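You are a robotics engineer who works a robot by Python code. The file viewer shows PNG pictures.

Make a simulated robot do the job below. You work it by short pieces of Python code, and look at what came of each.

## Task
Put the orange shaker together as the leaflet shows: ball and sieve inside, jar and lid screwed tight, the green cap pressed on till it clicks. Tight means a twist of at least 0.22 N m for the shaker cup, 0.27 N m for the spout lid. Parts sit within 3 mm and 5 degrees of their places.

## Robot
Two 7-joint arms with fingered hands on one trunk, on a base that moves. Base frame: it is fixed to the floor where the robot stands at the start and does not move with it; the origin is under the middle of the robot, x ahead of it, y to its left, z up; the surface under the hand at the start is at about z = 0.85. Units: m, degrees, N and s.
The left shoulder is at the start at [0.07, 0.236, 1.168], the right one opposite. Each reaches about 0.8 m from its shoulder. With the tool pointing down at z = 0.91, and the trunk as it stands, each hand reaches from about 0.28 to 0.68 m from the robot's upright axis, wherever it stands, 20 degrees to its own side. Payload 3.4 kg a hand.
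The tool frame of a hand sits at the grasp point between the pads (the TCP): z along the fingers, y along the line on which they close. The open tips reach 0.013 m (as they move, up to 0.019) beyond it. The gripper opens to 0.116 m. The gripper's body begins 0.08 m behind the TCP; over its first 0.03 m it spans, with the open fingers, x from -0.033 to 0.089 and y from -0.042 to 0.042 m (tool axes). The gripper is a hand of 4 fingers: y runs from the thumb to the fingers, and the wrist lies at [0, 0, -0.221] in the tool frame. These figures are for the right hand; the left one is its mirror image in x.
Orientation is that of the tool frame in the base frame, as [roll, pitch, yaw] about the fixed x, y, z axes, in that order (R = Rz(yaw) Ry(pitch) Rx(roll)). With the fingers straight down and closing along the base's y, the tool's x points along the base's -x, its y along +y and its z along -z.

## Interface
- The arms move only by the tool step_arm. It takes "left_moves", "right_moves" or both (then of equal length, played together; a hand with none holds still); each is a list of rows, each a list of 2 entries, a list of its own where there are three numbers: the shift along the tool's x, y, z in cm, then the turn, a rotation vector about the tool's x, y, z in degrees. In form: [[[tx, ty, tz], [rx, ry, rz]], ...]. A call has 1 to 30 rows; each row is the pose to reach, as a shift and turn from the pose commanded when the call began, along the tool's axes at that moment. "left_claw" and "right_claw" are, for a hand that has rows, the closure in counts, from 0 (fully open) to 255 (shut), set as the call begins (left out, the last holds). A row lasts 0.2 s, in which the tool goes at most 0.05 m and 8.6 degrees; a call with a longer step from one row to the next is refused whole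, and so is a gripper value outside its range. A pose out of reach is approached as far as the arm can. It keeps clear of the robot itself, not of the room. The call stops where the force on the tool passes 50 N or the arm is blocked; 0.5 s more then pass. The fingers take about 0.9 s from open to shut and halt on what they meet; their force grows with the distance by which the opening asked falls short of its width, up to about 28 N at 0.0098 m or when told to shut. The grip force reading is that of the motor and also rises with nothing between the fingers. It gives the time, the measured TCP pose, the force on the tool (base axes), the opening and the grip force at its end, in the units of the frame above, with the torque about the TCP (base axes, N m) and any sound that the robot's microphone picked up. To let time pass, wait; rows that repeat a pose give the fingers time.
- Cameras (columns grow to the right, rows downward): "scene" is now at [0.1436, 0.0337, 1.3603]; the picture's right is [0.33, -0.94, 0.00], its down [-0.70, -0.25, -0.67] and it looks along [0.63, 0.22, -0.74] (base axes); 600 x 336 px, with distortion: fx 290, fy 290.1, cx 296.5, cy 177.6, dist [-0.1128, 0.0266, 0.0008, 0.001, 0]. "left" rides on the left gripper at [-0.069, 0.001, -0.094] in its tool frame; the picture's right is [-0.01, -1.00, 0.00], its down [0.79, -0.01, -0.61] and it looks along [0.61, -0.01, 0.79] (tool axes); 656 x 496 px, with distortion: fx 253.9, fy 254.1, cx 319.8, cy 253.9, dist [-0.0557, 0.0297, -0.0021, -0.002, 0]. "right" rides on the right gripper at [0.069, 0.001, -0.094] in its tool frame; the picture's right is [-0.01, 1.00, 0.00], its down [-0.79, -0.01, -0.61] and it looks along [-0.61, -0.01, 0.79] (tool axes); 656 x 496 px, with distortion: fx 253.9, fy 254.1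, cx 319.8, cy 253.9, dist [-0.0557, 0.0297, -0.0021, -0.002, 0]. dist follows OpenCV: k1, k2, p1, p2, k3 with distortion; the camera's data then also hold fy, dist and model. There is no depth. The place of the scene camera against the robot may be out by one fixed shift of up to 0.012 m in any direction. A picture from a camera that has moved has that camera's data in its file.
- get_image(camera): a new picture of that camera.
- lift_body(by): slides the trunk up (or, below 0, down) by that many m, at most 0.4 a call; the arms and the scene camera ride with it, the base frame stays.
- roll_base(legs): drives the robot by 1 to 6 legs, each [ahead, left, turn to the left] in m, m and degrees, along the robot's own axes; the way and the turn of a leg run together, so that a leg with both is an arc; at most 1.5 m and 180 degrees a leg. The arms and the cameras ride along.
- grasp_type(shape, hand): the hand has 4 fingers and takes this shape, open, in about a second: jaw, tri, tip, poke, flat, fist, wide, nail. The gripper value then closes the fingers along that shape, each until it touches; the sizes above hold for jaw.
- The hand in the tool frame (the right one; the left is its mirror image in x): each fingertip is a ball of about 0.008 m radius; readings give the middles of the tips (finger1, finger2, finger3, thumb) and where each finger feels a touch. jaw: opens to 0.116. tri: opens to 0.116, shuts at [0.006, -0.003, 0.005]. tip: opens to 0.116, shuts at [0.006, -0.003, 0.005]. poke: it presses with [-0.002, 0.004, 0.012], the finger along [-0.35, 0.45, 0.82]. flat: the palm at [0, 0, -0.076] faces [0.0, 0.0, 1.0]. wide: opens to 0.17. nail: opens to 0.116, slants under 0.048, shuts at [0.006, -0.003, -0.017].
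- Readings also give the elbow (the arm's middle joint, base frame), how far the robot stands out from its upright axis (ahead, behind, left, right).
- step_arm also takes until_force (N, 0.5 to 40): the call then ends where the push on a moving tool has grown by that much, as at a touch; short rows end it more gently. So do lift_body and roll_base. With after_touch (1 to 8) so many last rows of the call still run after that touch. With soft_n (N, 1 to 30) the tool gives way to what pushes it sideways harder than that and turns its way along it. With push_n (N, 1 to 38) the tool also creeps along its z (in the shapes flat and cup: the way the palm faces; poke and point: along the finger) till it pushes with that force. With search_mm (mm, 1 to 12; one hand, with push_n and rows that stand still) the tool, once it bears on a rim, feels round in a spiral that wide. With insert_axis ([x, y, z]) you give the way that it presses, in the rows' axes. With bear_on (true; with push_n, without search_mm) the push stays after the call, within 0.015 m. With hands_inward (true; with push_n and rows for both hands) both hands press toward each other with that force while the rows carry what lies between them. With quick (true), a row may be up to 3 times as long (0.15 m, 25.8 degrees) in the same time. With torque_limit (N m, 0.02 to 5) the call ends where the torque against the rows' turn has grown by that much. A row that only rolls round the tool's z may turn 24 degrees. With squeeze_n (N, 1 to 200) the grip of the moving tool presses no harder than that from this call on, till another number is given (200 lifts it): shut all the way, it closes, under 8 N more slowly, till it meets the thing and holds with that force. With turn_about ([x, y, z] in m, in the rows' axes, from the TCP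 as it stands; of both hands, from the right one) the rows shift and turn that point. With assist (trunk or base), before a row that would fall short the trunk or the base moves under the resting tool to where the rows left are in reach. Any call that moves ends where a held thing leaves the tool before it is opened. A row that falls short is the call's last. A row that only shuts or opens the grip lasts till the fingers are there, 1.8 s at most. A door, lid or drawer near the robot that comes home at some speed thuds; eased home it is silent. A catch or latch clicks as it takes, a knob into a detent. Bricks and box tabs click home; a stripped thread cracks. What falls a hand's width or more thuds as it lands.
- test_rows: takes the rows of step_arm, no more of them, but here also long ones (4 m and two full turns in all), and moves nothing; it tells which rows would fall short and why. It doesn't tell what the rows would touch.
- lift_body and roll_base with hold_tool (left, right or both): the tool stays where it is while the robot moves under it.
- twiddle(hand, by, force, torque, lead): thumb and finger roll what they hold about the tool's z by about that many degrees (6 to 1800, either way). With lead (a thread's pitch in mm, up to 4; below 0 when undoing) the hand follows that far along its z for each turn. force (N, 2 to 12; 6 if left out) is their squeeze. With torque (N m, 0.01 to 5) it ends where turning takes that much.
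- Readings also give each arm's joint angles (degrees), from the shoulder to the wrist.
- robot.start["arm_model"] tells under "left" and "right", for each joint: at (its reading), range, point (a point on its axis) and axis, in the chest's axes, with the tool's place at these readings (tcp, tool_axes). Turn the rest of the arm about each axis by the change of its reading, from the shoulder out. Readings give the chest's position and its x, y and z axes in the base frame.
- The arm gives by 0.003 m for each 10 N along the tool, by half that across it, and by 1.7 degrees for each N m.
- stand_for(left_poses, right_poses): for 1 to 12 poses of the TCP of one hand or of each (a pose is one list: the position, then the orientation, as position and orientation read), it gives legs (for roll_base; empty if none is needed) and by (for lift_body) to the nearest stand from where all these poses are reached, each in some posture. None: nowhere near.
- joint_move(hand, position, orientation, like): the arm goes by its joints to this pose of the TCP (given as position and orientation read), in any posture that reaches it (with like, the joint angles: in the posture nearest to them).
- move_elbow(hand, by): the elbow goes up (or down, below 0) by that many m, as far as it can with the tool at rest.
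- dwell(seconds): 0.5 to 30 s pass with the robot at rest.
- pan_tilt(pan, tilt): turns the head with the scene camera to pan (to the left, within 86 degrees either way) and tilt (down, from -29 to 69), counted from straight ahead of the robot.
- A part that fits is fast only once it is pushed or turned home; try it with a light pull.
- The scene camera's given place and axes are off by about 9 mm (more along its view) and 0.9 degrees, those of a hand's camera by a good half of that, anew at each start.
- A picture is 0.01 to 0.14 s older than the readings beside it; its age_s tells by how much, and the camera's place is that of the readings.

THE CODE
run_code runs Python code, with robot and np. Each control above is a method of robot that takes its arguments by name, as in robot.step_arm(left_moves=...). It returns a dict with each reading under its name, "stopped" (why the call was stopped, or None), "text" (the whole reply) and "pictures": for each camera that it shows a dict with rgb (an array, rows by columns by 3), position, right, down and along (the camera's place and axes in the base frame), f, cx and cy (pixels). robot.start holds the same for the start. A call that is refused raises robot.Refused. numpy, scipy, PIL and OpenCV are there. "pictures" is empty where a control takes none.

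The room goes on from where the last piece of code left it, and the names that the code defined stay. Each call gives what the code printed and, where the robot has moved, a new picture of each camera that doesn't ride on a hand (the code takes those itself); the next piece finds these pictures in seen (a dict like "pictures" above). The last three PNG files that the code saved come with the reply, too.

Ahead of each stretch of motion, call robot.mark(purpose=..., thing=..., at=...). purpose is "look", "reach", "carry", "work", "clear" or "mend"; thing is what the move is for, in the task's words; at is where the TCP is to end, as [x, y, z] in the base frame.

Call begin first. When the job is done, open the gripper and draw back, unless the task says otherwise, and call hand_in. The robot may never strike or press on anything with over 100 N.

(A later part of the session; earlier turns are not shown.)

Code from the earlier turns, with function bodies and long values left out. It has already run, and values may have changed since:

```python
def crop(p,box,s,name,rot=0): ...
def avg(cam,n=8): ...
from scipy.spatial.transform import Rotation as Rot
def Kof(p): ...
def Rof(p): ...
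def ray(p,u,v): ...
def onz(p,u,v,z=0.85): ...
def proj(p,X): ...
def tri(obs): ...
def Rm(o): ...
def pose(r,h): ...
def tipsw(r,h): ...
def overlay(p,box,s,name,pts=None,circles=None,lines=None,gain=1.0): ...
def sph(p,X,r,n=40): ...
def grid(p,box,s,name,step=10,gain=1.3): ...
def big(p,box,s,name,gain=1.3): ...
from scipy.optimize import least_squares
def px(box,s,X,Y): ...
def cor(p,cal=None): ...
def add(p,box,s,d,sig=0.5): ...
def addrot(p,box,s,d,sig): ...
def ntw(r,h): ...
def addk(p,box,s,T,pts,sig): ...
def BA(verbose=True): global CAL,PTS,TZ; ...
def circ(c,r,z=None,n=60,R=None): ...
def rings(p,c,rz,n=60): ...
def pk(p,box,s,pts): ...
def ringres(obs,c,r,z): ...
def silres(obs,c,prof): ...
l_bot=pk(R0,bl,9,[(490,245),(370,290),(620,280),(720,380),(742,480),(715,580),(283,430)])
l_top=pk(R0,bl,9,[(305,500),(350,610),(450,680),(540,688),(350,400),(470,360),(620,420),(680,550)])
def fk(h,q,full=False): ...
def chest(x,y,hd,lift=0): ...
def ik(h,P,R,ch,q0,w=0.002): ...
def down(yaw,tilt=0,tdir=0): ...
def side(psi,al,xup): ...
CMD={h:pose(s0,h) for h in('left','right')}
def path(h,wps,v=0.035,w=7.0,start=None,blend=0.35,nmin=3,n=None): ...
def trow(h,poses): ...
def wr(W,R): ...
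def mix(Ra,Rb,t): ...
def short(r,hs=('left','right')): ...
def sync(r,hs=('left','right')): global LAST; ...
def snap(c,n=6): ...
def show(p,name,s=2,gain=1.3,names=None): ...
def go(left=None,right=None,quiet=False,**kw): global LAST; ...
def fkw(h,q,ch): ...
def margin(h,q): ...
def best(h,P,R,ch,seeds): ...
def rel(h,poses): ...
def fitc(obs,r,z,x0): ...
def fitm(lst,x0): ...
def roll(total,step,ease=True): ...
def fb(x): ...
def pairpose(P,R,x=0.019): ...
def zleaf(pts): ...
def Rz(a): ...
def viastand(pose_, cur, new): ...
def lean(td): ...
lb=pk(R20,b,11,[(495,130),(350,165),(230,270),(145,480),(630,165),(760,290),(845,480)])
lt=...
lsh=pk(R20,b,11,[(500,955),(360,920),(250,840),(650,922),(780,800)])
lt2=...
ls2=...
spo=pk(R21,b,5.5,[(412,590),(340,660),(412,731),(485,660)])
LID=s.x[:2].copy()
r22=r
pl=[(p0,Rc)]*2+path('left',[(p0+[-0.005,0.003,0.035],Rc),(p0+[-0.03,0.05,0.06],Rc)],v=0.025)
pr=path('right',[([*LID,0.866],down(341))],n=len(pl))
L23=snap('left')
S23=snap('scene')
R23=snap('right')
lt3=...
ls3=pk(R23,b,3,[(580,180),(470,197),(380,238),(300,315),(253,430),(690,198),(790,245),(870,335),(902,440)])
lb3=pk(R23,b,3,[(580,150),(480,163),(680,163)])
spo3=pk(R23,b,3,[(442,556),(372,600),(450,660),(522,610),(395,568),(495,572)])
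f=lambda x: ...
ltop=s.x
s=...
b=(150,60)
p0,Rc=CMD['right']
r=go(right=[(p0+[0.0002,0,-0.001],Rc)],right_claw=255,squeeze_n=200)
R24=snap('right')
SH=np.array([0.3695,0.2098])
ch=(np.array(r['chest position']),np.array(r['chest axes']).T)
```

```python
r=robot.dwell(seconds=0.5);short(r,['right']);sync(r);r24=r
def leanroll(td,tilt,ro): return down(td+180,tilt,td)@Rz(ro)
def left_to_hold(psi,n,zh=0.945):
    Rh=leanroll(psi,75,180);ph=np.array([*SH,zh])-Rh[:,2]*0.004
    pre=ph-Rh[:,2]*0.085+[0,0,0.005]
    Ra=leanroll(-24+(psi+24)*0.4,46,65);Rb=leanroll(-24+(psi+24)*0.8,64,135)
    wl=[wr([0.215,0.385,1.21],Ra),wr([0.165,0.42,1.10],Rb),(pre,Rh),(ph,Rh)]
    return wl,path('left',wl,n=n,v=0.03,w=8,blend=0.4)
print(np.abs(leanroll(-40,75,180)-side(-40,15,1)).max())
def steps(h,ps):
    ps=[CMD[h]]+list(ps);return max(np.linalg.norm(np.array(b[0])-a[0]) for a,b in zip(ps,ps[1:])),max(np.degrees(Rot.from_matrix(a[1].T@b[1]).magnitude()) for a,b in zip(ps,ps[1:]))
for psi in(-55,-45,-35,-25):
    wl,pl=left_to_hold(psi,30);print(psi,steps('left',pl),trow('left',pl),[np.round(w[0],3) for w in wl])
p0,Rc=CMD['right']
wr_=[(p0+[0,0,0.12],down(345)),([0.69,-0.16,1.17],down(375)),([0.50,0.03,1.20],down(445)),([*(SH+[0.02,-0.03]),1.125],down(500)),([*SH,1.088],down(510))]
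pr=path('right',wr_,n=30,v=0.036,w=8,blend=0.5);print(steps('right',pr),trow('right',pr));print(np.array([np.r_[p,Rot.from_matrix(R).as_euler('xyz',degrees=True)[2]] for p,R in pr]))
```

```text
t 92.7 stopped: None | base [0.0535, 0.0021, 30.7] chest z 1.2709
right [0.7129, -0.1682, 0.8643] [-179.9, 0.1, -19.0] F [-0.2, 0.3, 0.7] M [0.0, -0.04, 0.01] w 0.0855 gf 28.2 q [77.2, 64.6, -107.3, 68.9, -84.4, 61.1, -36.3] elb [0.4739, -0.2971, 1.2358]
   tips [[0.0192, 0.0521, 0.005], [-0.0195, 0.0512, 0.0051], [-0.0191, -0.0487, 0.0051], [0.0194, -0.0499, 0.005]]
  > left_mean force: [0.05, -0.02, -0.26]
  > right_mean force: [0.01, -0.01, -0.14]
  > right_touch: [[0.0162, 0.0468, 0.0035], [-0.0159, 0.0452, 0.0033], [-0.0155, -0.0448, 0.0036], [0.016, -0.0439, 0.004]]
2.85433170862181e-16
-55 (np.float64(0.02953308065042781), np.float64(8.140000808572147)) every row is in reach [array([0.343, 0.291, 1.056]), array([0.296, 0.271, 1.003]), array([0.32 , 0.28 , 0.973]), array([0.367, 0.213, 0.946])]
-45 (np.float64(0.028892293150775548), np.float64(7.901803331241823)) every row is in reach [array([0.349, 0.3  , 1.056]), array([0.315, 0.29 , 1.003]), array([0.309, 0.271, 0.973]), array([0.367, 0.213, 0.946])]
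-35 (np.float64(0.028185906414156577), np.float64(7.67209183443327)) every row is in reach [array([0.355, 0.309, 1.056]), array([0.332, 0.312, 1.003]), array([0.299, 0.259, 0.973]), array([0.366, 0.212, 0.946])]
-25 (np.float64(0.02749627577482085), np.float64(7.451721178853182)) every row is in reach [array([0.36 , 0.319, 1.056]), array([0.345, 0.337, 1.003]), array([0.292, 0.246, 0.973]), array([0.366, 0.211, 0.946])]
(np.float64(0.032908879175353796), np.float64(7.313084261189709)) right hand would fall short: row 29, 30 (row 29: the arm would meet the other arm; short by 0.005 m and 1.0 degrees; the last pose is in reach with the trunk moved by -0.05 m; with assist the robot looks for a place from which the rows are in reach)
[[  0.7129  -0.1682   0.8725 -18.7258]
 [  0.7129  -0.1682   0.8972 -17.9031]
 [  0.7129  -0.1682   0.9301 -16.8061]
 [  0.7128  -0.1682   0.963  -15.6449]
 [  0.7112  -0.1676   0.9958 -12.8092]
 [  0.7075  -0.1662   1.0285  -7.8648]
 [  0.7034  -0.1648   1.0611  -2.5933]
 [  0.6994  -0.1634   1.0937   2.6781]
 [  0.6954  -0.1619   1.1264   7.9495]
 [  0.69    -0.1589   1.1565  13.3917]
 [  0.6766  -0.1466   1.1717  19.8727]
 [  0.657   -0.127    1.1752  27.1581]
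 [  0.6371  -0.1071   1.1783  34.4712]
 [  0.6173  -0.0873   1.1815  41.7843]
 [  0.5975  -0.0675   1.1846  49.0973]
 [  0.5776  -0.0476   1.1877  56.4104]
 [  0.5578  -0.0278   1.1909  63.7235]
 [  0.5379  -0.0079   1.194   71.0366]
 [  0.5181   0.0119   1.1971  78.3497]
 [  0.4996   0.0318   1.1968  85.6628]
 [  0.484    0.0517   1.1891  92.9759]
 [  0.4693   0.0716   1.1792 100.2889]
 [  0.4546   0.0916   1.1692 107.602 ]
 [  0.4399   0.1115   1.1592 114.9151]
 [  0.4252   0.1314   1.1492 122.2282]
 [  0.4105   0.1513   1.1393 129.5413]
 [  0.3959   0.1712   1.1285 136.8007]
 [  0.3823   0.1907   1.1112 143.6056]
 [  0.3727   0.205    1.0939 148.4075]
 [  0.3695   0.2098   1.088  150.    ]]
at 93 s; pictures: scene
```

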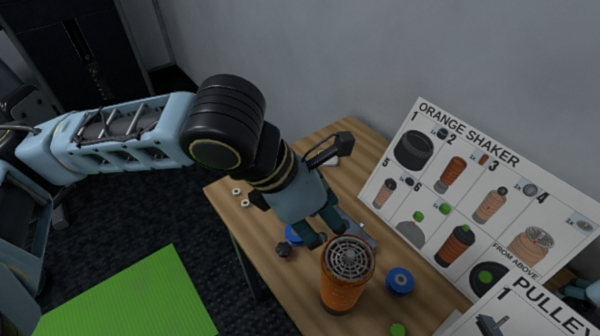

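```python
def handpts(h,w=0.066):
    sg=1 if h=='right' else -1;P=[]
    for x in(-0.019,0.019):
        for s_ in(-1,1):
            for (y,z,r_) in[(w,0.005,0.008),((w+0.066)/2+0.002,-0.02,0.01),(0.062,-0.045,0.012),(0.045,-0.065,0.012),(0.03,-0.085,0.013)]: P.append([x,s_*y,z,r_])
    P+=[[sg*0.069,0,-0.094,0.026],[sg*0.05,0,-0.11,0.02],[0,0,-0.11,0.042],[0,0,-0.16,0.045],[0,0,-0.221,0.055],[-sg*0.04,0,-0.125,0.018]]
    return np.array(P)
def dcyl(X,c,r,z1):
    dr=np.hypot(X[:,0]-c[0],X[:,1]-c[1])-r;dz=X[:,2]-z1
    return np.where((dr<0)&(dz<0),np.maximum(dr,dz),np.hypot(np.maximum(dr,0),np.maximum(dz,0)))
def dquad(X,O,U,V):
    O,U,V=map(np.array,(O,U,V));a=np.clip((X-O)@U/(U@U),0,1);b=np.clip((X-O)@V/(V@V),0,1);return np.linalg.norm(X-O-np.outer(a,U)-np.outer(b,V),axis=1)
OBST=dict(cup=lambda X:dcyl(X,SH,0.044,1.058),pleaf=lambda X:dquad(X,PTS['pleafb'],PTS['pleaft']-PTS['pleafb'],[-0.032,-0.55,0]),oleaf=lambda X:dquad(X,PTS['leafbl'],[0.149,-0.009,0.258],[-0.026,-0.42,0]),knob=lambda X:dcyl(X,PTS['knob'],0.017,0.875),pu1=lambda X:dcyl(X,PTS['pu1'],0.029,0.875),pu2=lambda X:dcyl(X,PTS['pu2'],0.029,0.875),pins=lambda X:np.minimum(dcyl(X,[0.508,0.36],0.006,0.93),dcyl(X,[0.503,0.275],0.006,0.93)))
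def clear(h,ps,w=0.066,extra=None):
    H=handpts(h,w)
    if extra is not None: H=np.r_[H,extra]
    out={}
    for k,f in OBST.items():
        d=[(f(np.array(p)+H[:,:3]@R.T)-H[:,3]).min() for p,R in ps];out[k]=(round(float(min(d)),3),int(np.argmin(d)))
    return out
for psi in(-55,-45,-35):
    wl,pl=left_to_hold(psi,30);print(psi,clear('left',pl))
lidpts=np.array([[0.041*np.cos(a),0.041*np.sin(a),0.007,0.008] for a in np.arange(0,6.28,0.4)])
print(clear('right',pr,0.052,lidpts))
wl,pl=left_to_hold(-45,30)
print(robot.test_rows(left_moves=rel('left',pl),right_moves=rel('right',pr))['text'].split('\n')[0])
tr=[pr[5],pr[10],pr[18],pr[24],pr[29],([*SH,1.046],down(150))]+[([*SH,1.044],down(150-a)) for a in(45,90,135,180,225,270,285)]
tl=[pl[5],pl[10],pl[18],pl[24],pl[29]];tl+=[pl[29]]*(len(tr)-5)
print(robot.test_rows(left_moves=rel('left',tl),right_moves=rel('right',tr))['text'].split('\n')[0])
```

```text
-55 {'cup': (0.01, 15), 'pleaf': (0.147, 29), 'oleaf': (0.181, 29), 'knob': (0.041, 28), 'pu1': (0.077, 27), 'pu2': (0.104, 29), 'pins': (0.071, 29)}
-45 {'cup': (0.002, 16), 'pleaf': (0.136, 29), 'oleaf': (0.189, 29), 'knob': (0.059, 29), 'pu1': (0.082, 27), 'pu2': (0.114, 29), 'pins': (0.077, 29)}
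-35 {'cup': (0.002, 16), 'pleaf': (0.126, 29), 'oleaf': (0.198, 29), 'knob': (0.063, 20), 'pu1': (0.079, 20), 'pu2': (0.124, 29), 'pins': (0.084, 29)}
{'cup': (0.015, 29), 'pleaf': (0.055, 21), 'oleaf': (0.031, 6), 'knob': (0.219, 29), 'pu1': (0.221, 29), 'pu2': (0.21, 29), 'pins': (0.169, 29)}
every row is in reach
every row is in reach
at 93 s; pictures: scene
```

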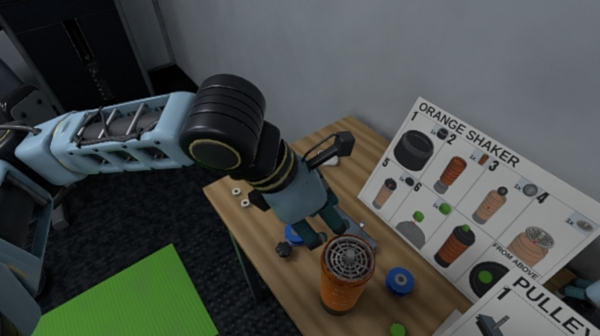

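```python
psi=-48
Rh=leanroll(psi,75,180);ph=np.array([*SH,0.945])-Rh[:,2]*0.004;pre=ph-Rh[:,2]*0.095
Ra=leanroll(-24+(psi+24)*0.4,46,65);Rb=leanroll(-24+(psi+24)*0.8,64,135)
wl=[wr([0.19,0.41,1.21],Ra),wr([0.13,0.45,1.10],Rb),(pre,Rh),(ph,Rh)]
pl=path('left',wl,n=30,v=0.03,w=8,blend=0.3)
print(steps('left',pl),clear('left',pl[:24]),clear('left',pl[24:]))
p0,Rc=CMD['right']
wr_=[(p0+[-0.003,-0.008,0.12],down(345)),([0.68,-0.175,1.175],down(375)),([0.50,0.03,1.20],down(447)),([*(SH+[0.02,-0.03]),1.125],down(505)),([*SH,1.085],down(517))]
pr=path('right',wr_,n=30,v=0.036,w=8,blend=0.5);print(steps('right',pr),clear('right',pr,0.052,lidpts))
t=robot.test_rows(left_moves=rel('left',pl),right_moves=rel('right',pr))['text'].split('\n')[0];print(t)
```

```text
(np.float64(0.030202633305930128), np.float64(8.054035548248097)) {'cup': (0.027, 4), 'pleaf': (0.208, 0), 'oleaf': (0.274, 23), 'knob': (0.065, 22), 'pu1': (0.082, 23), 'pu2': (0.224, 23), 'pins': (0.155, 23)} {'cup': (0.014, 4), 'pleaf': (0.14, 5), 'oleaf': (0.186, 5), 'knob': (0.054, 4), 'pu1': (0.078, 2), 'pu2': (0.111, 5), 'pins': (0.075, 5)}
(np.float64(0.03401204651988666), np.float64(7.558232559974805)) {'cup': (0.012, 29), 'pleaf': (0.054, 21), 'oleaf': (0.042, 6), 'knob': (0.215, 29), 'pu1': (0.218, 29), 'pu2': (0.207, 29), 'pins': (0.168, 29)}
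every row is in reach
at 93 s; pictures: scene
```

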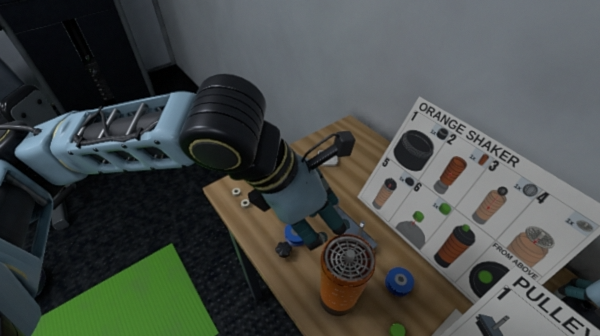

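```python
robot.mark(purpose='carry',thing='spout lid',at=[0.3695,0.2098,1.052])
r=go(left=pl,right=pr,left_claw=0);sync(r);r25=r
L25=snap('left');S25=snap('scene');R25=snap('right')
big(L25,(0,0,656,496),2,'a.png',gain=1.5);big(S25,(250,170,450,336),6,'b.png',gain=1.5);show(R25,'c.png',gain=1.8)
```

```text
t 100.8 stopped: None | base [0.0535, 0.0021, 30.7] chest z 1.2707
left [0.367, 0.2097, 0.9453] [-179.5, -75.3, -48.5] F [0.3, -0.1, 0.1] M [0.02, 0.02, 0.0] w 0.1157 gf 0.0 q [-6.6, 33.6, -25.3, 110.8, 97.9, -48.3, -168.5] elb [-0.0792, 0.3616, 1.0353]
   tips [[-0.0193, 0.0657, 0.0047], [0.0185, 0.0661, 0.0049], [0.0194, -0.0648, 0.005], [-0.0179, -0.0655, 0.0048]]
right [0.367, 0.2121, 1.0825] [-180.0, 0.2, 156.9] F [0.2, 0.6, 0.1] M [-0.03, 0.01, 0.0] w 0.0805 gf 28.2 q [97.6, 15.7, -91.1, 104.6, -82.8, 89.3, -127.2] elb [0.4904, -0.0648, 1.3093]
   tips [[0.0192, 0.0496, 0.0053], [-0.0193, 0.0495, 0.0047], [-0.019, -0.0468, 0.0055], [0.0189, -0.0466, 0.0048]]
  > right_touch: [[0.0173, 0.0462, 0.0039], [-0.0165, 0.0448, 0.004], [-0.0169, -0.0424, 0.0049], [0.0183, -0.0424, 0.004]]
  > left joints allow a turn about the tool's z of: [0.0, -360.0]
  > right joints allow a turn about the tool's z of: [340.0, -40.0]
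at 101 s; pictures: scene, a.png, b.png, c.png
```

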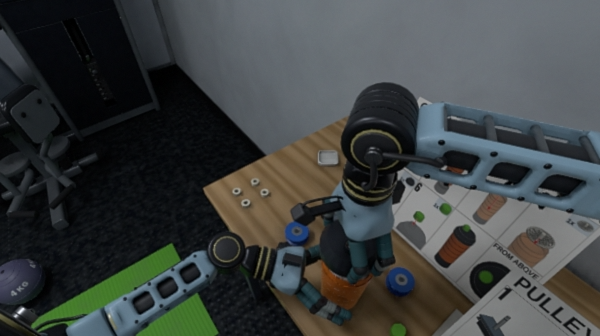

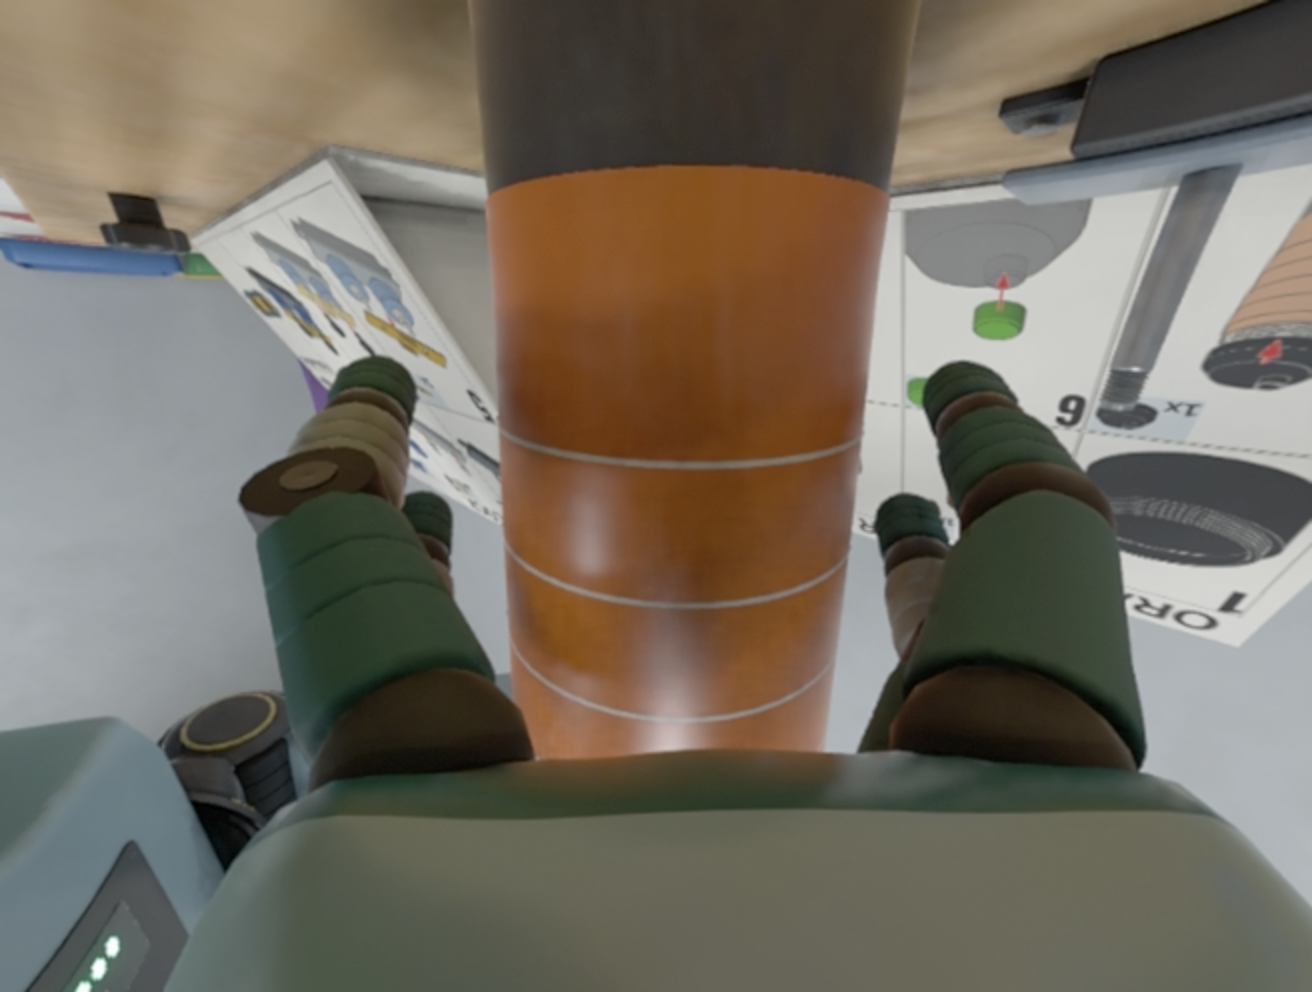

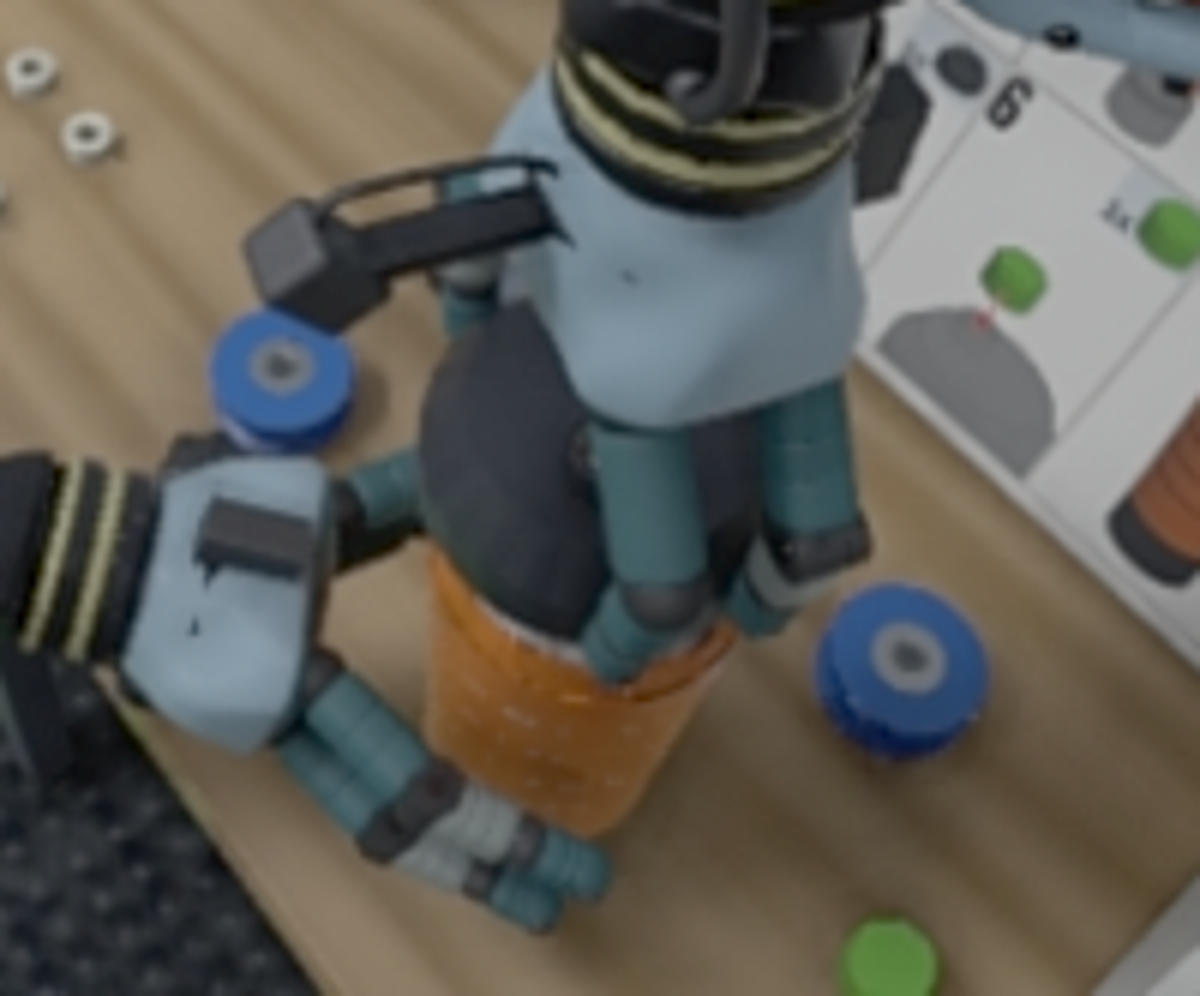

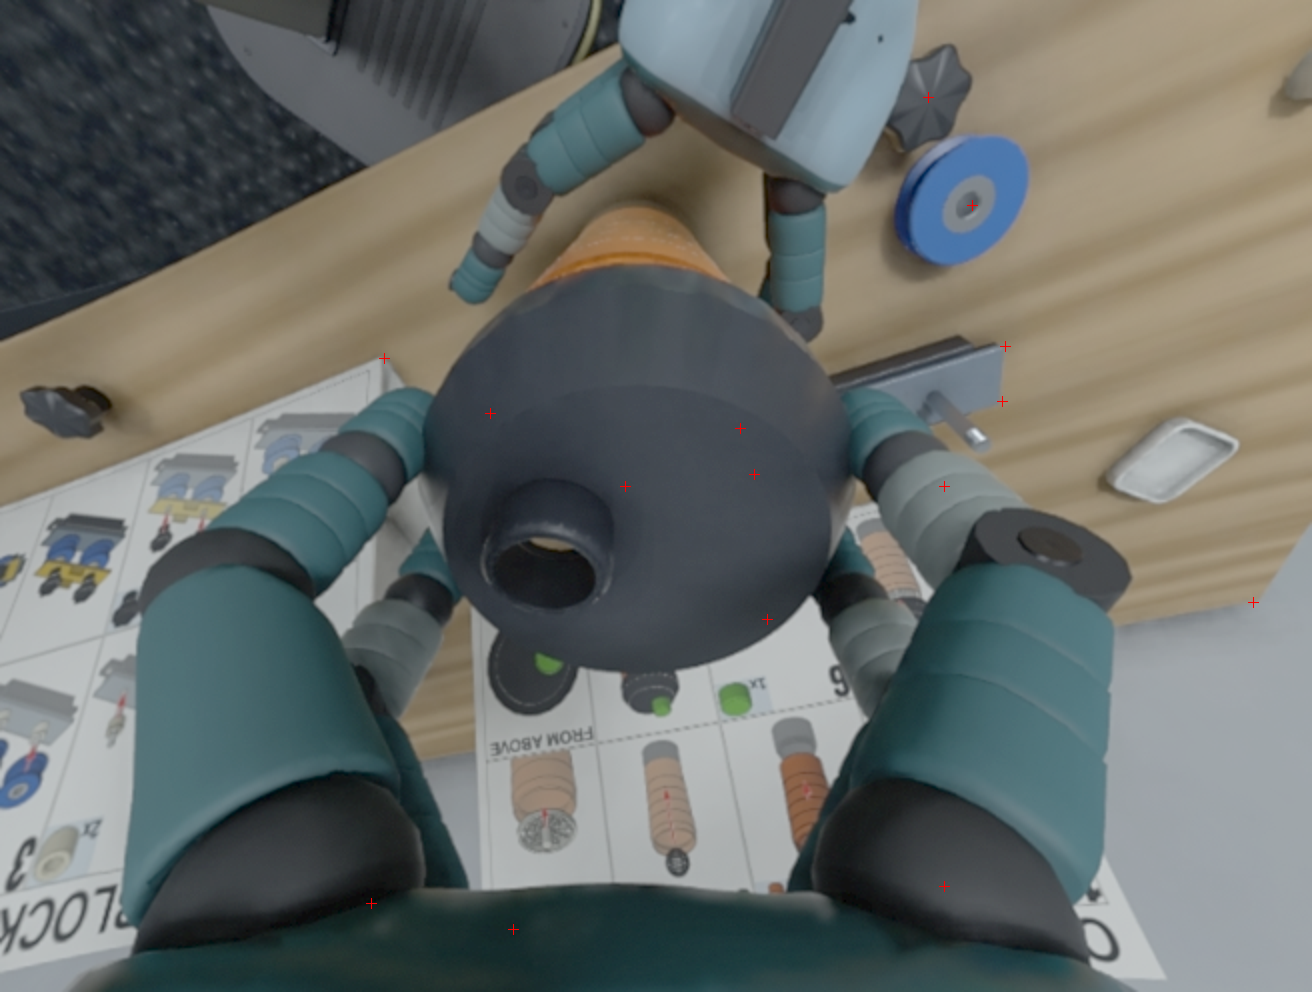

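```python
big(R25,(130,80,530,400),3,'c.png',gain=2.2)
sl=pk(L25,(0,0),2,[(488,200),(497,400),(505,560),(511,670),(889,200),(866,400),(848,560),(835,660)])
prof=[(0.0386,0.891),(0.044,1.032)]
s=least_squares(lambda x:silres(sl,x[:2],[(0.0386,0.86)]+prof),SH,x_scale=0.001,diff_step=1e-4);print('cup from left cam',s.x,np.round(s.fun,1))
pL,RL=pose(r25,'left');print('in tool',RL.T@(np.array([*s.x,0.945])-pL))
print(ringres(pk(L25,(0,0),2,[(690,165),(560,174),(820,175)]),s.x,0.0386,0.891))
big(R24,(130,80,530,400),3,'b.png',gain=2.2)
```

```text
cup from left cam [0.3694 0.2101] [-2.  -0.5  0.9  1.9 -0.9 -0.5  0.5  0.9]
in tool [ 0.     -0.002   0.0013]
[4.319  4.0907 2.9298]
at 101 s; pictures: c.png, b.png
```

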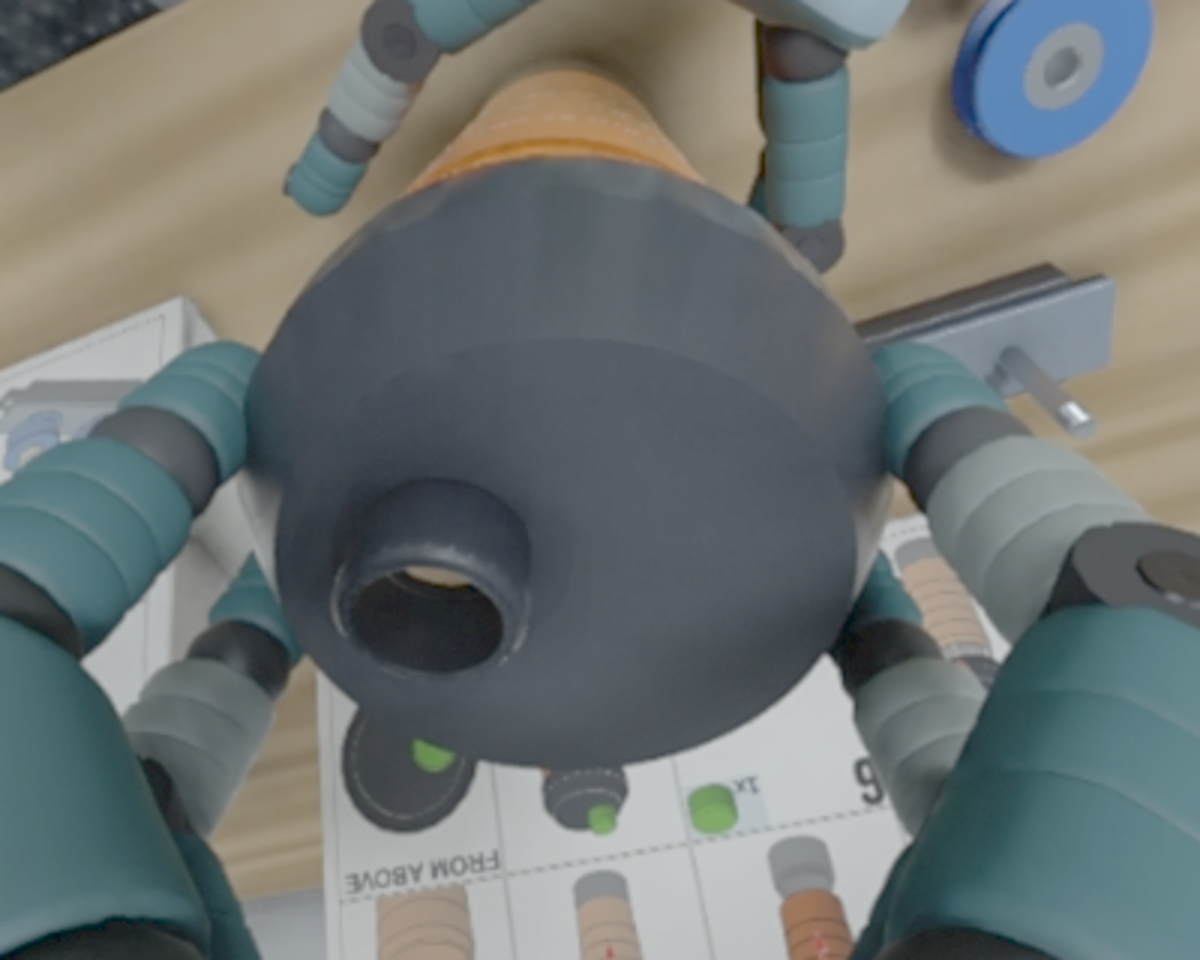

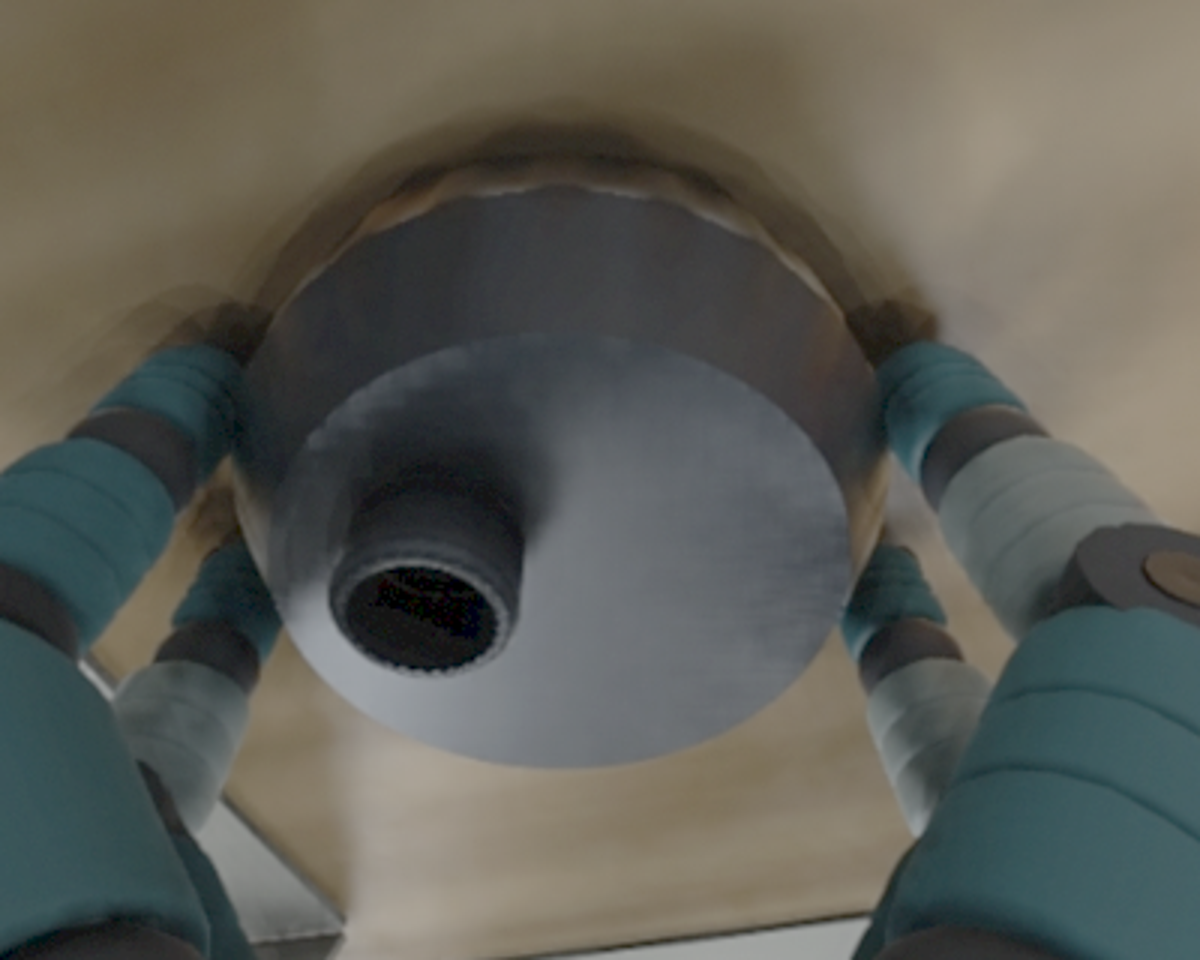

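```python
b=(130,80)
lt5=pk(R25,b,3,[(565,338),(420,368),(275,555),(330,680),(440,745),(570,769),(710,738),(815,660),(858,540),(810,425),(700,360)])
pR,RR=pose(r25,'right')
s=least_squares(lambda x:ringres(lt5,x[:2],0.0385,x[2]),[*pR[:2],pR[2]+0.017],x_scale=0.001,diff_step=1e-4);print('lid top',s.x,'tool',RR.T@(s.x-pR),np.round(s.fun,1))
lidoff=RR.T@(s.x-pR)
cr=pk(R25,b,3,[(560,141),(490,152),(430,178),(630,150),(690,172)])
print('cup shoulder from right cam',fitc(cr,0.0437,1.031,SH))
pL,RL=CMD['left']
tl=(pL+RL@[0,-0.002,-0.002],RL)
Rr=down(157)
tr=(np.array([0.3695,0.2100,1.067])-Rr@[0,0.0005,0],Rr)
robot.mark(purpose='reach',thing='shaker cup',at=[*map(float,tl[0])])
r=go(left=[tl]*6,left_claw=255,squeeze_n=20);sync(r)
robot.mark(purpose='carry',thing='spout lid',at=[0.3695,0.21,1.052])
r=go(right=path('right',[tr],n=4));sync(r);r26=r;short(r,['left'])
L26=snap('left');S26=snap('scene');R26=snap('right')
big(L26,(0,0,656,496),2,'a.png',gain=1.5);big(S26,(305,220,390,320),11,'b.png',gain=1.8);big(R26,(220,80,420,180),6,'c.png',gain=1.8)
```

```text
lid top [0.3675 0.211  1.0996] tool [-0.0009 -0.0008 -0.0171] [-0.9 -0.9  0.7  0.9 -0.4  0.1 -0.9 -1.1  0.3  1.9 -0.2]
cup shoulder from right cam (array([0.3668, 0.2105]), array([-0.9, -0.5,  1.1, -0.6,  1.2]))
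t 102.7 stopped: None | base [0.0535, 0.0021, 30.7] chest z 1.2707
left [0.3658, 0.2134, 0.946] [-179.5, -75.3, -48.5] F [0.5, -0.2, -1.5] M [0.01, -0.04, -0.02] w 0.0789 gf 3.7 q [-6.6, 33.9, -24.9, 110.7, 98.3, -48.6, -168.7] elb [-0.0809, 0.3626, 1.0371]
   tips [[-0.0191, 0.0469, 0.0051], [0.0188, 0.0502, 0.0048], [0.0191, -0.0483, 0.005], [-0.0182, -0.0461, 0.0051]]
  > left_mean force: [-0.11, 0.06, 0.05]
  > left_touch: [[-0.0176, 0.0407, 0.0052], -, -, [-0.0178, -0.0391, 0.0055]]
  > right_mean force: [-0.3, 0.04, -0.12]
  > right_touch: [[0.0175, 0.0463, 0.0042], [-0.0164, 0.0454, 0.0044], [-0.0172, -0.0433, 0.0047], [0.0182, -0.0432, 0.004]]
  > left joints allow a turn about the tool's z of: [0.0, -360.0]
t 105.0 stopped: None | base [0.0535, 0.0021, 30.7] chest z 1.2707
right [0.3711, 0.2083, 1.0679] [-180.0, 0.2, 156.9] F [-1.1, 0.1, 0.0] M [0.02, 0.03, 0.0] w 0.0805 gf 28.5 q [96.2, 16.6, -92.6, 105.4, -84.6, 87.9, -127.5] elb [0.4924, -0.0713, 1.2999]
   tips [[0.0192, 0.0496, 0.0053], [-0.0183, 0.0486, 0.0051], [-0.019, -0.0468, 0.0055], [0.0189, -0.0466, 0.0048]]
  > left_touch: [[-0.0181, 0.0407, 0.0051], [0.0198, 0.0426, 0.0053], [0.0194, -0.0398, 0.0057], [-0.0182, -0.0379, 0.0038]]
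  > right_touch: [[0.0172, 0.0459, 0.0038], [-0.0163, 0.045, 0.0034], [-0.0173, -0.0429, 0.0052], [0.0186, -0.0433, 0.0033]]
  > right joints allow a turn about the tool's z of: [340.0, -40.0]
t 105.0 stopped: None | base [0.0535, 0.0021, 30.7] chest z 1.2707
left [0.366, 0.2135, 0.9458] [-179.6, -75.3, -48.5] F [-0.7, 0.1, 0.7] M [0.04, -0.03, 0.01] w 0.0731 gf 20.0 q [-6.6, 33.8, -24.9, 110.7, 98.4, -48.6, -168.8] elb [-0.0809, 0.3626, 1.0371]
   tips [[-0.0195, 0.044, 0.0051], [0.019, 0.0466, 0.0053], [0.0197, -0.0449, 0.0051], [-0.0179, -0.0436, 0.0052]]
  > left_touch: [[-0.0181, 0.0407, 0.0051], [0.0198, 0.0426, 0.0053], [0.0194, -0.0398, 0.0057], [-0.0182, -0.0379, 0.0038]]
  > right_touch: [[0.0172, 0.0459, 0.0038], [-0.0163, 0.045, 0.0034], [-0.0173, -0.0429, 0.0052], [0.0186, -0.0433, 0.0033]]
  > right joints allow a turn about the tool's z of: [340.0, -40.0]
at 105 s; pictures: scene, a.png, b.png, c.png
```

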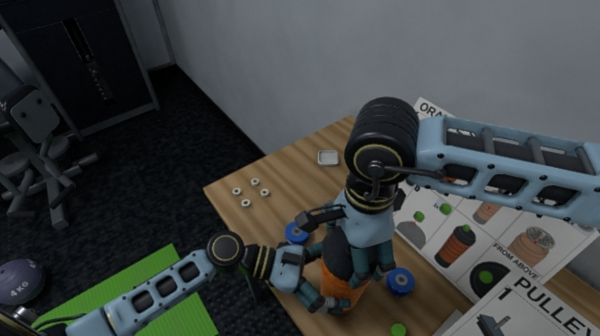

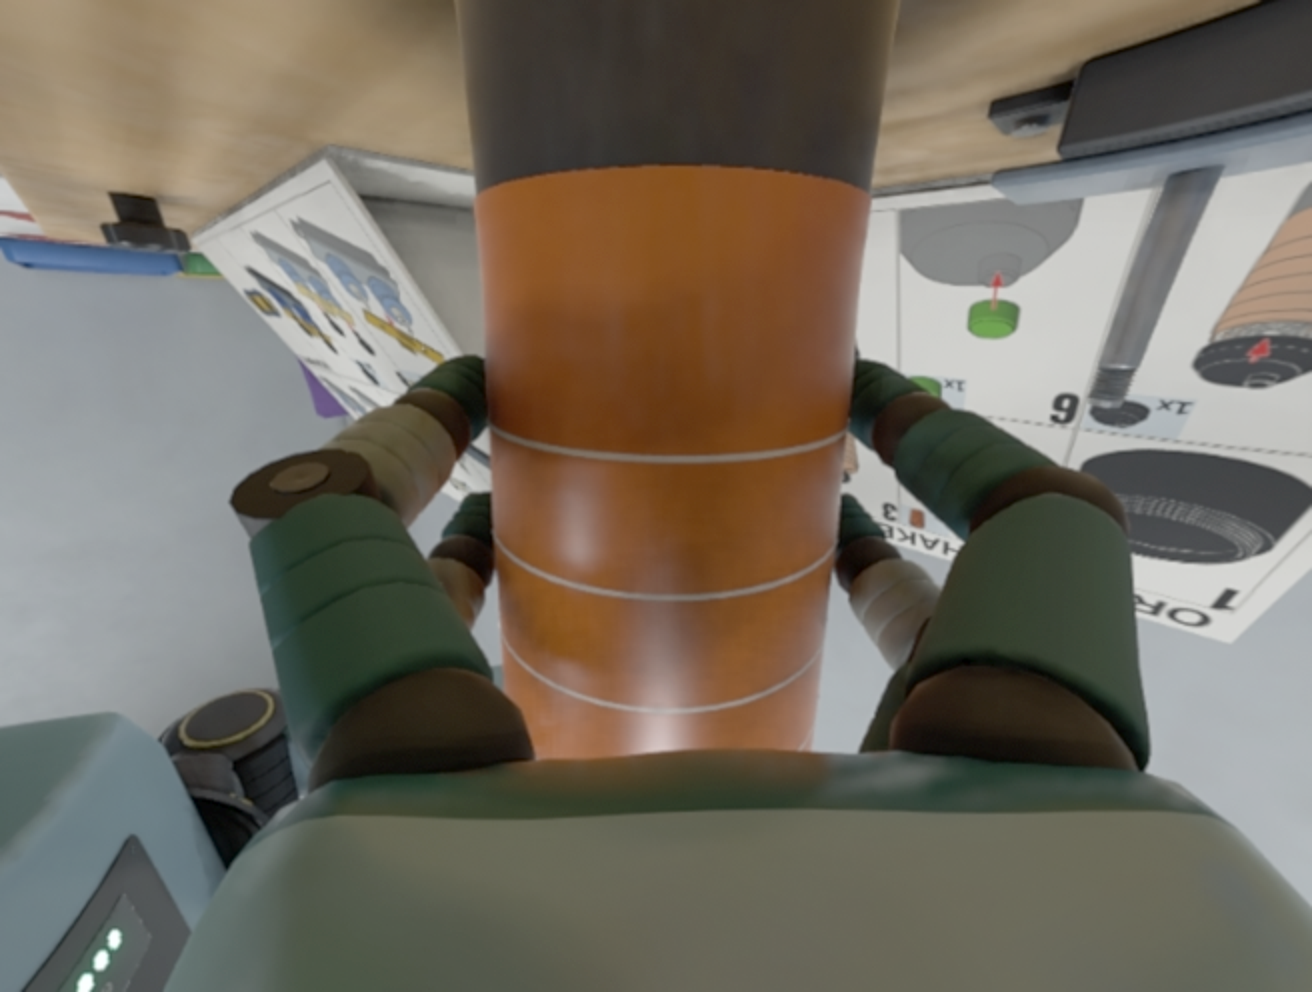

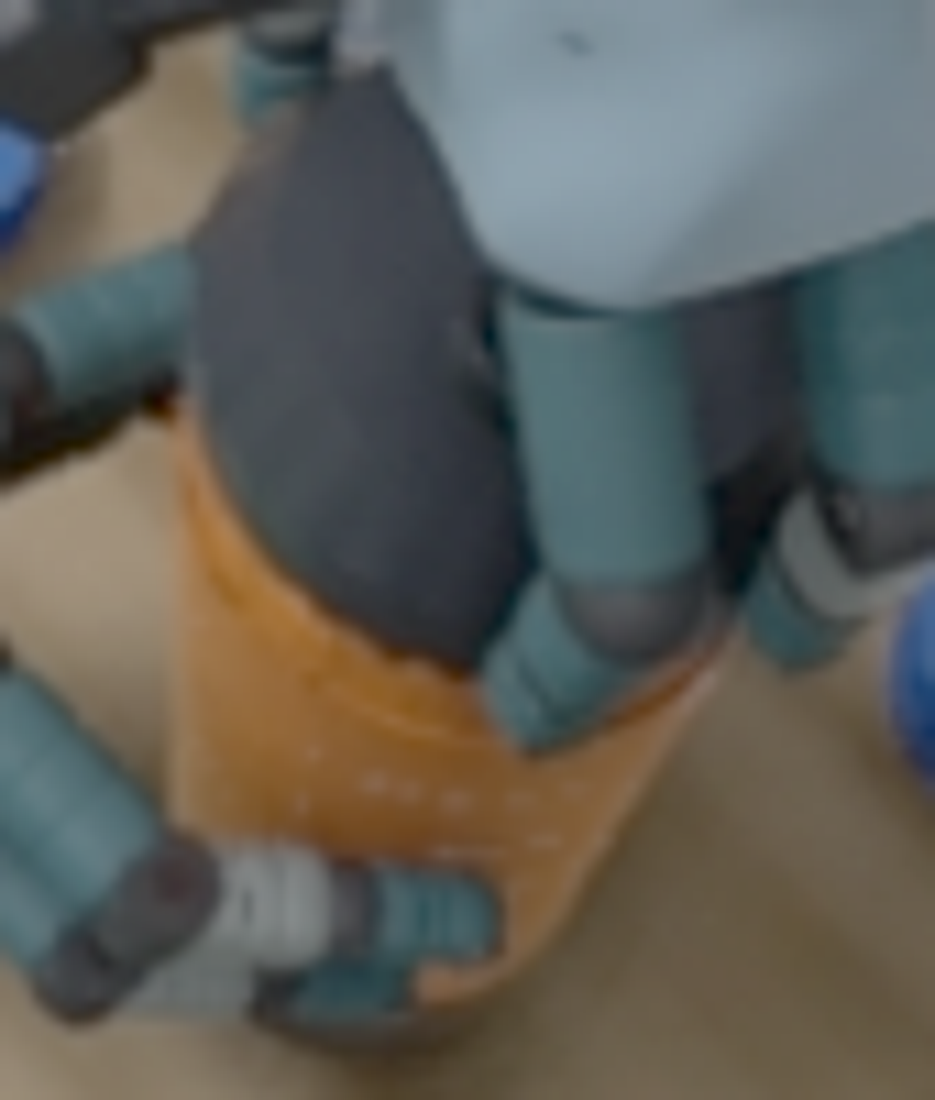

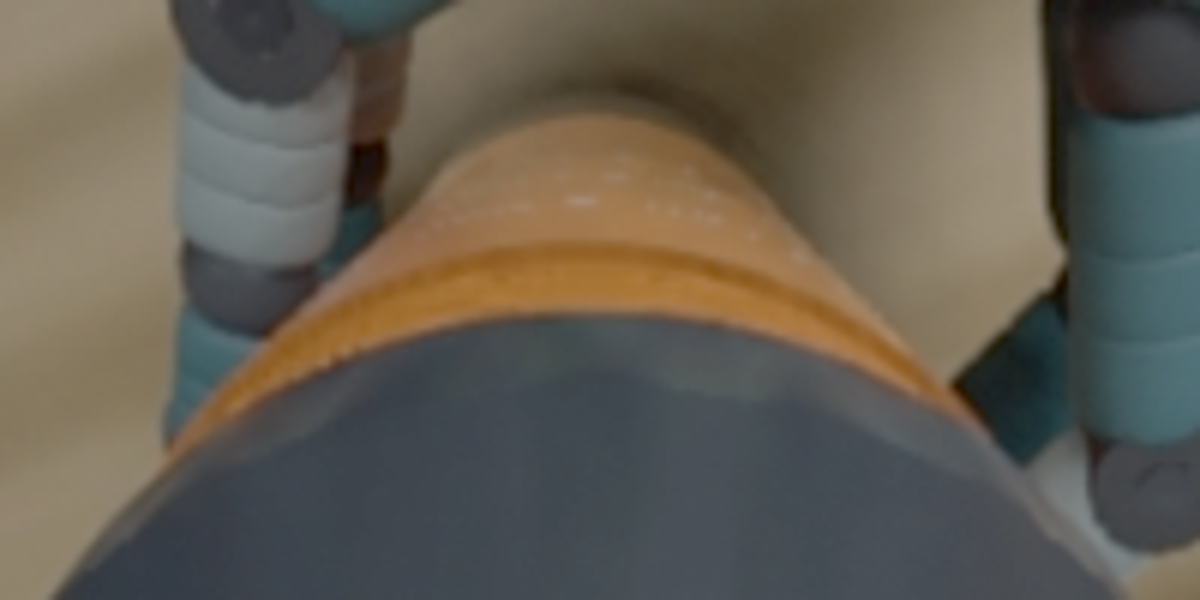

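```python
pR,RR=pose(r26,'right');zl=pR[2]-0.0138
b=(220,80)
print('R cup',fitc(pk(R26,b,6,[(590,243),(450,262),(340,310),(240,385),(740,265),(850,315),(940,385)]),0.0437,1.031,SH))
print('R lid',fitc(pk(R26,b,6,[(600,314),(450,330),(330,368),(220,430),(110,530),(750,333),(880,385),(990,460),(1090,555)]),0.0486,zl,SH))
b=(305,220)
print('S lid',fitc(pk(S26,b,11,[(200,410),(235,505),(310,600),(400,655),(470,675)]),0.0486,zl,SH))
print('S cup',fitc(pk(S26,b,11,[(195,530),(240,610),(320,685),(420,735),(620,720),(710,665)]),0.0437,1.031,SH))
print('S23 cup',fitc(pk(S23,b,11,[(190,510),(230,595),(320,685),(420,728),(520,738),(620,718),(700,660),(750,575)]),0.0437,1.031,SH))
print(pR,pR+RR@[-0.0009,-0.0008,0])
```

```text
R cup (array([0.3668, 0.2108]), array([ 0.2,  0.2, -0.2, -0.1,  0.2, -0.1, -0.2]))
R lid (array([0.3716, 0.2088]), array([ 1. ,  0.5,  0.1, -0.5, -1.1,  1. , -0.1, -1.2, -0.6]))
S lid (array([0.3718, 0.214 ]), array([-0.2, -0. ,  0.3,  0.1, -0.3]))
S cup (array([0.3659, 0.2144]), array([ 0.3, -0. , -0.2,  0.1, -0.2,  0.3]))
S23 cup (array([0.3672, 0.2141]), array([ 0. , -0.1,  0. , -0.1, -0.1,  0.3,  0. , -0.2]))
[0.3711 0.2083 1.0679] [0.3716 0.2072 1.0679]
at 105 s; pictures: none, as the robot has not moved
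```

```python
p0,Rc=CMD['right'];T=p0[:2]+[-0.0035,0.0017]
zs=[1.0665,1.0645,1.0625]+list(np.arange(1.061,1.044,-0.0015))
rows=[([*(p0[:2]+(T-p0[:2])*min(1,(i+1)/2)),z],down(157)) for i,z in enumerate(zs)]
r=go(right=rows,until_force=3);sync(r);r27=r;short(r,['left'])
S27=snap('scene');R27=snap('right')
big(S27,(305,220,390,320),11,'b.png',gain=1.8);big(R27,(220,80,420,180),6,'c.png',gain=1.8)
```

```text
t 107.8 stopped: stopped in row 11 (right hand): the force on the tool changed by as much as was asked; the commanded pose now lies on the row's line, as far along as the tool got | base [0.0535, 0.0021, 30.7] chest z 1.2707
right [0.3683, 0.2105, 1.0528] [-179.8, 0.0, 156.9] F [-0.6, -1.6, -0.9] M [-0.07, -0.12, 0.0] w 0.0805 gf 28.2 q [94.8, 16.2, -93.7, 105.4, -86.1, 86.5, -127.0] elb [0.4912, -0.0706, 1.2908]
   tips [[0.0192, 0.0496, 0.0053], [-0.0183, 0.0486, 0.0051], [-0.019, -0.0468, 0.0055], [0.0189, -0.0466, 0.0048]]
  > left_touch: [[-0.0183, 0.0399, 0.0041], [0.0189, 0.0419, 0.0049], [0.0196, -0.0402, 0.0043], [-0.0174, -0.0376, 0.0036]]
  > right_touch: [[0.0166, 0.0461, 0.0047], [-0.017, 0.0451, 0.0039], [-0.0171, -0.0423, 0.0053], [0.0183, -0.0431, 0.0035]]
  > right joints allow a turn about the tool's z of: [300.0, -40.0]
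  > stopped in row 11 (right hand): the force on the tool changed by as much as was asked; the commanded pose now lies on the row's line, as far along as the tool got
t 107.8 stopped: stopped in row 11 (right hand): the force on the tool changed by as much as was asked; the commanded pose now lies on the row's line, as far along as the tool got | base [0.0535, 0.0021, 30.7] chest z 1.2707
left [0.3658, 0.2139, 0.9459] [179.9, -75.2, -48.0] F [0.4, 1.7, -0.5] M [-0.08, -0.01, 0.03] w 0.073 gf 20.3 q [-6.6, 33.9, -24.8, 110.6, 98.5, -48.7, -168.8] elb [-0.0809, 0.3626, 1.0371]
   tips [[-0.0195, 0.044, 0.0051], [0.019, 0.0466, 0.0053], [0.0197, -0.0449, 0.0051], [-0.0179, -0.0436, 0.0052]]
  > left_touch: [[-0.0183, 0.0399, 0.0041], [0.0189, 0.0419, 0.0049], [0.0196, -0.0402, 0.0043], [-0.0174, -0.0376, 0.0036]]
  > right_touch: [[0.0166, 0.0461, 0.0047], [-0.017, 0.0451, 0.0039], [-0.0171, -0.0423, 0.0053], [0.0183, -0.0431, 0.0035]]
  > right joints allow a turn about the tool's z of: [300.0, -40.0]
  > stopped in row 11 (right hand): the force on the tool changed by as much as was asked; the commanded pose now lies on the row's line, as far along as the tool got
at 108 s; pictures: scene, b.png, c.png
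```

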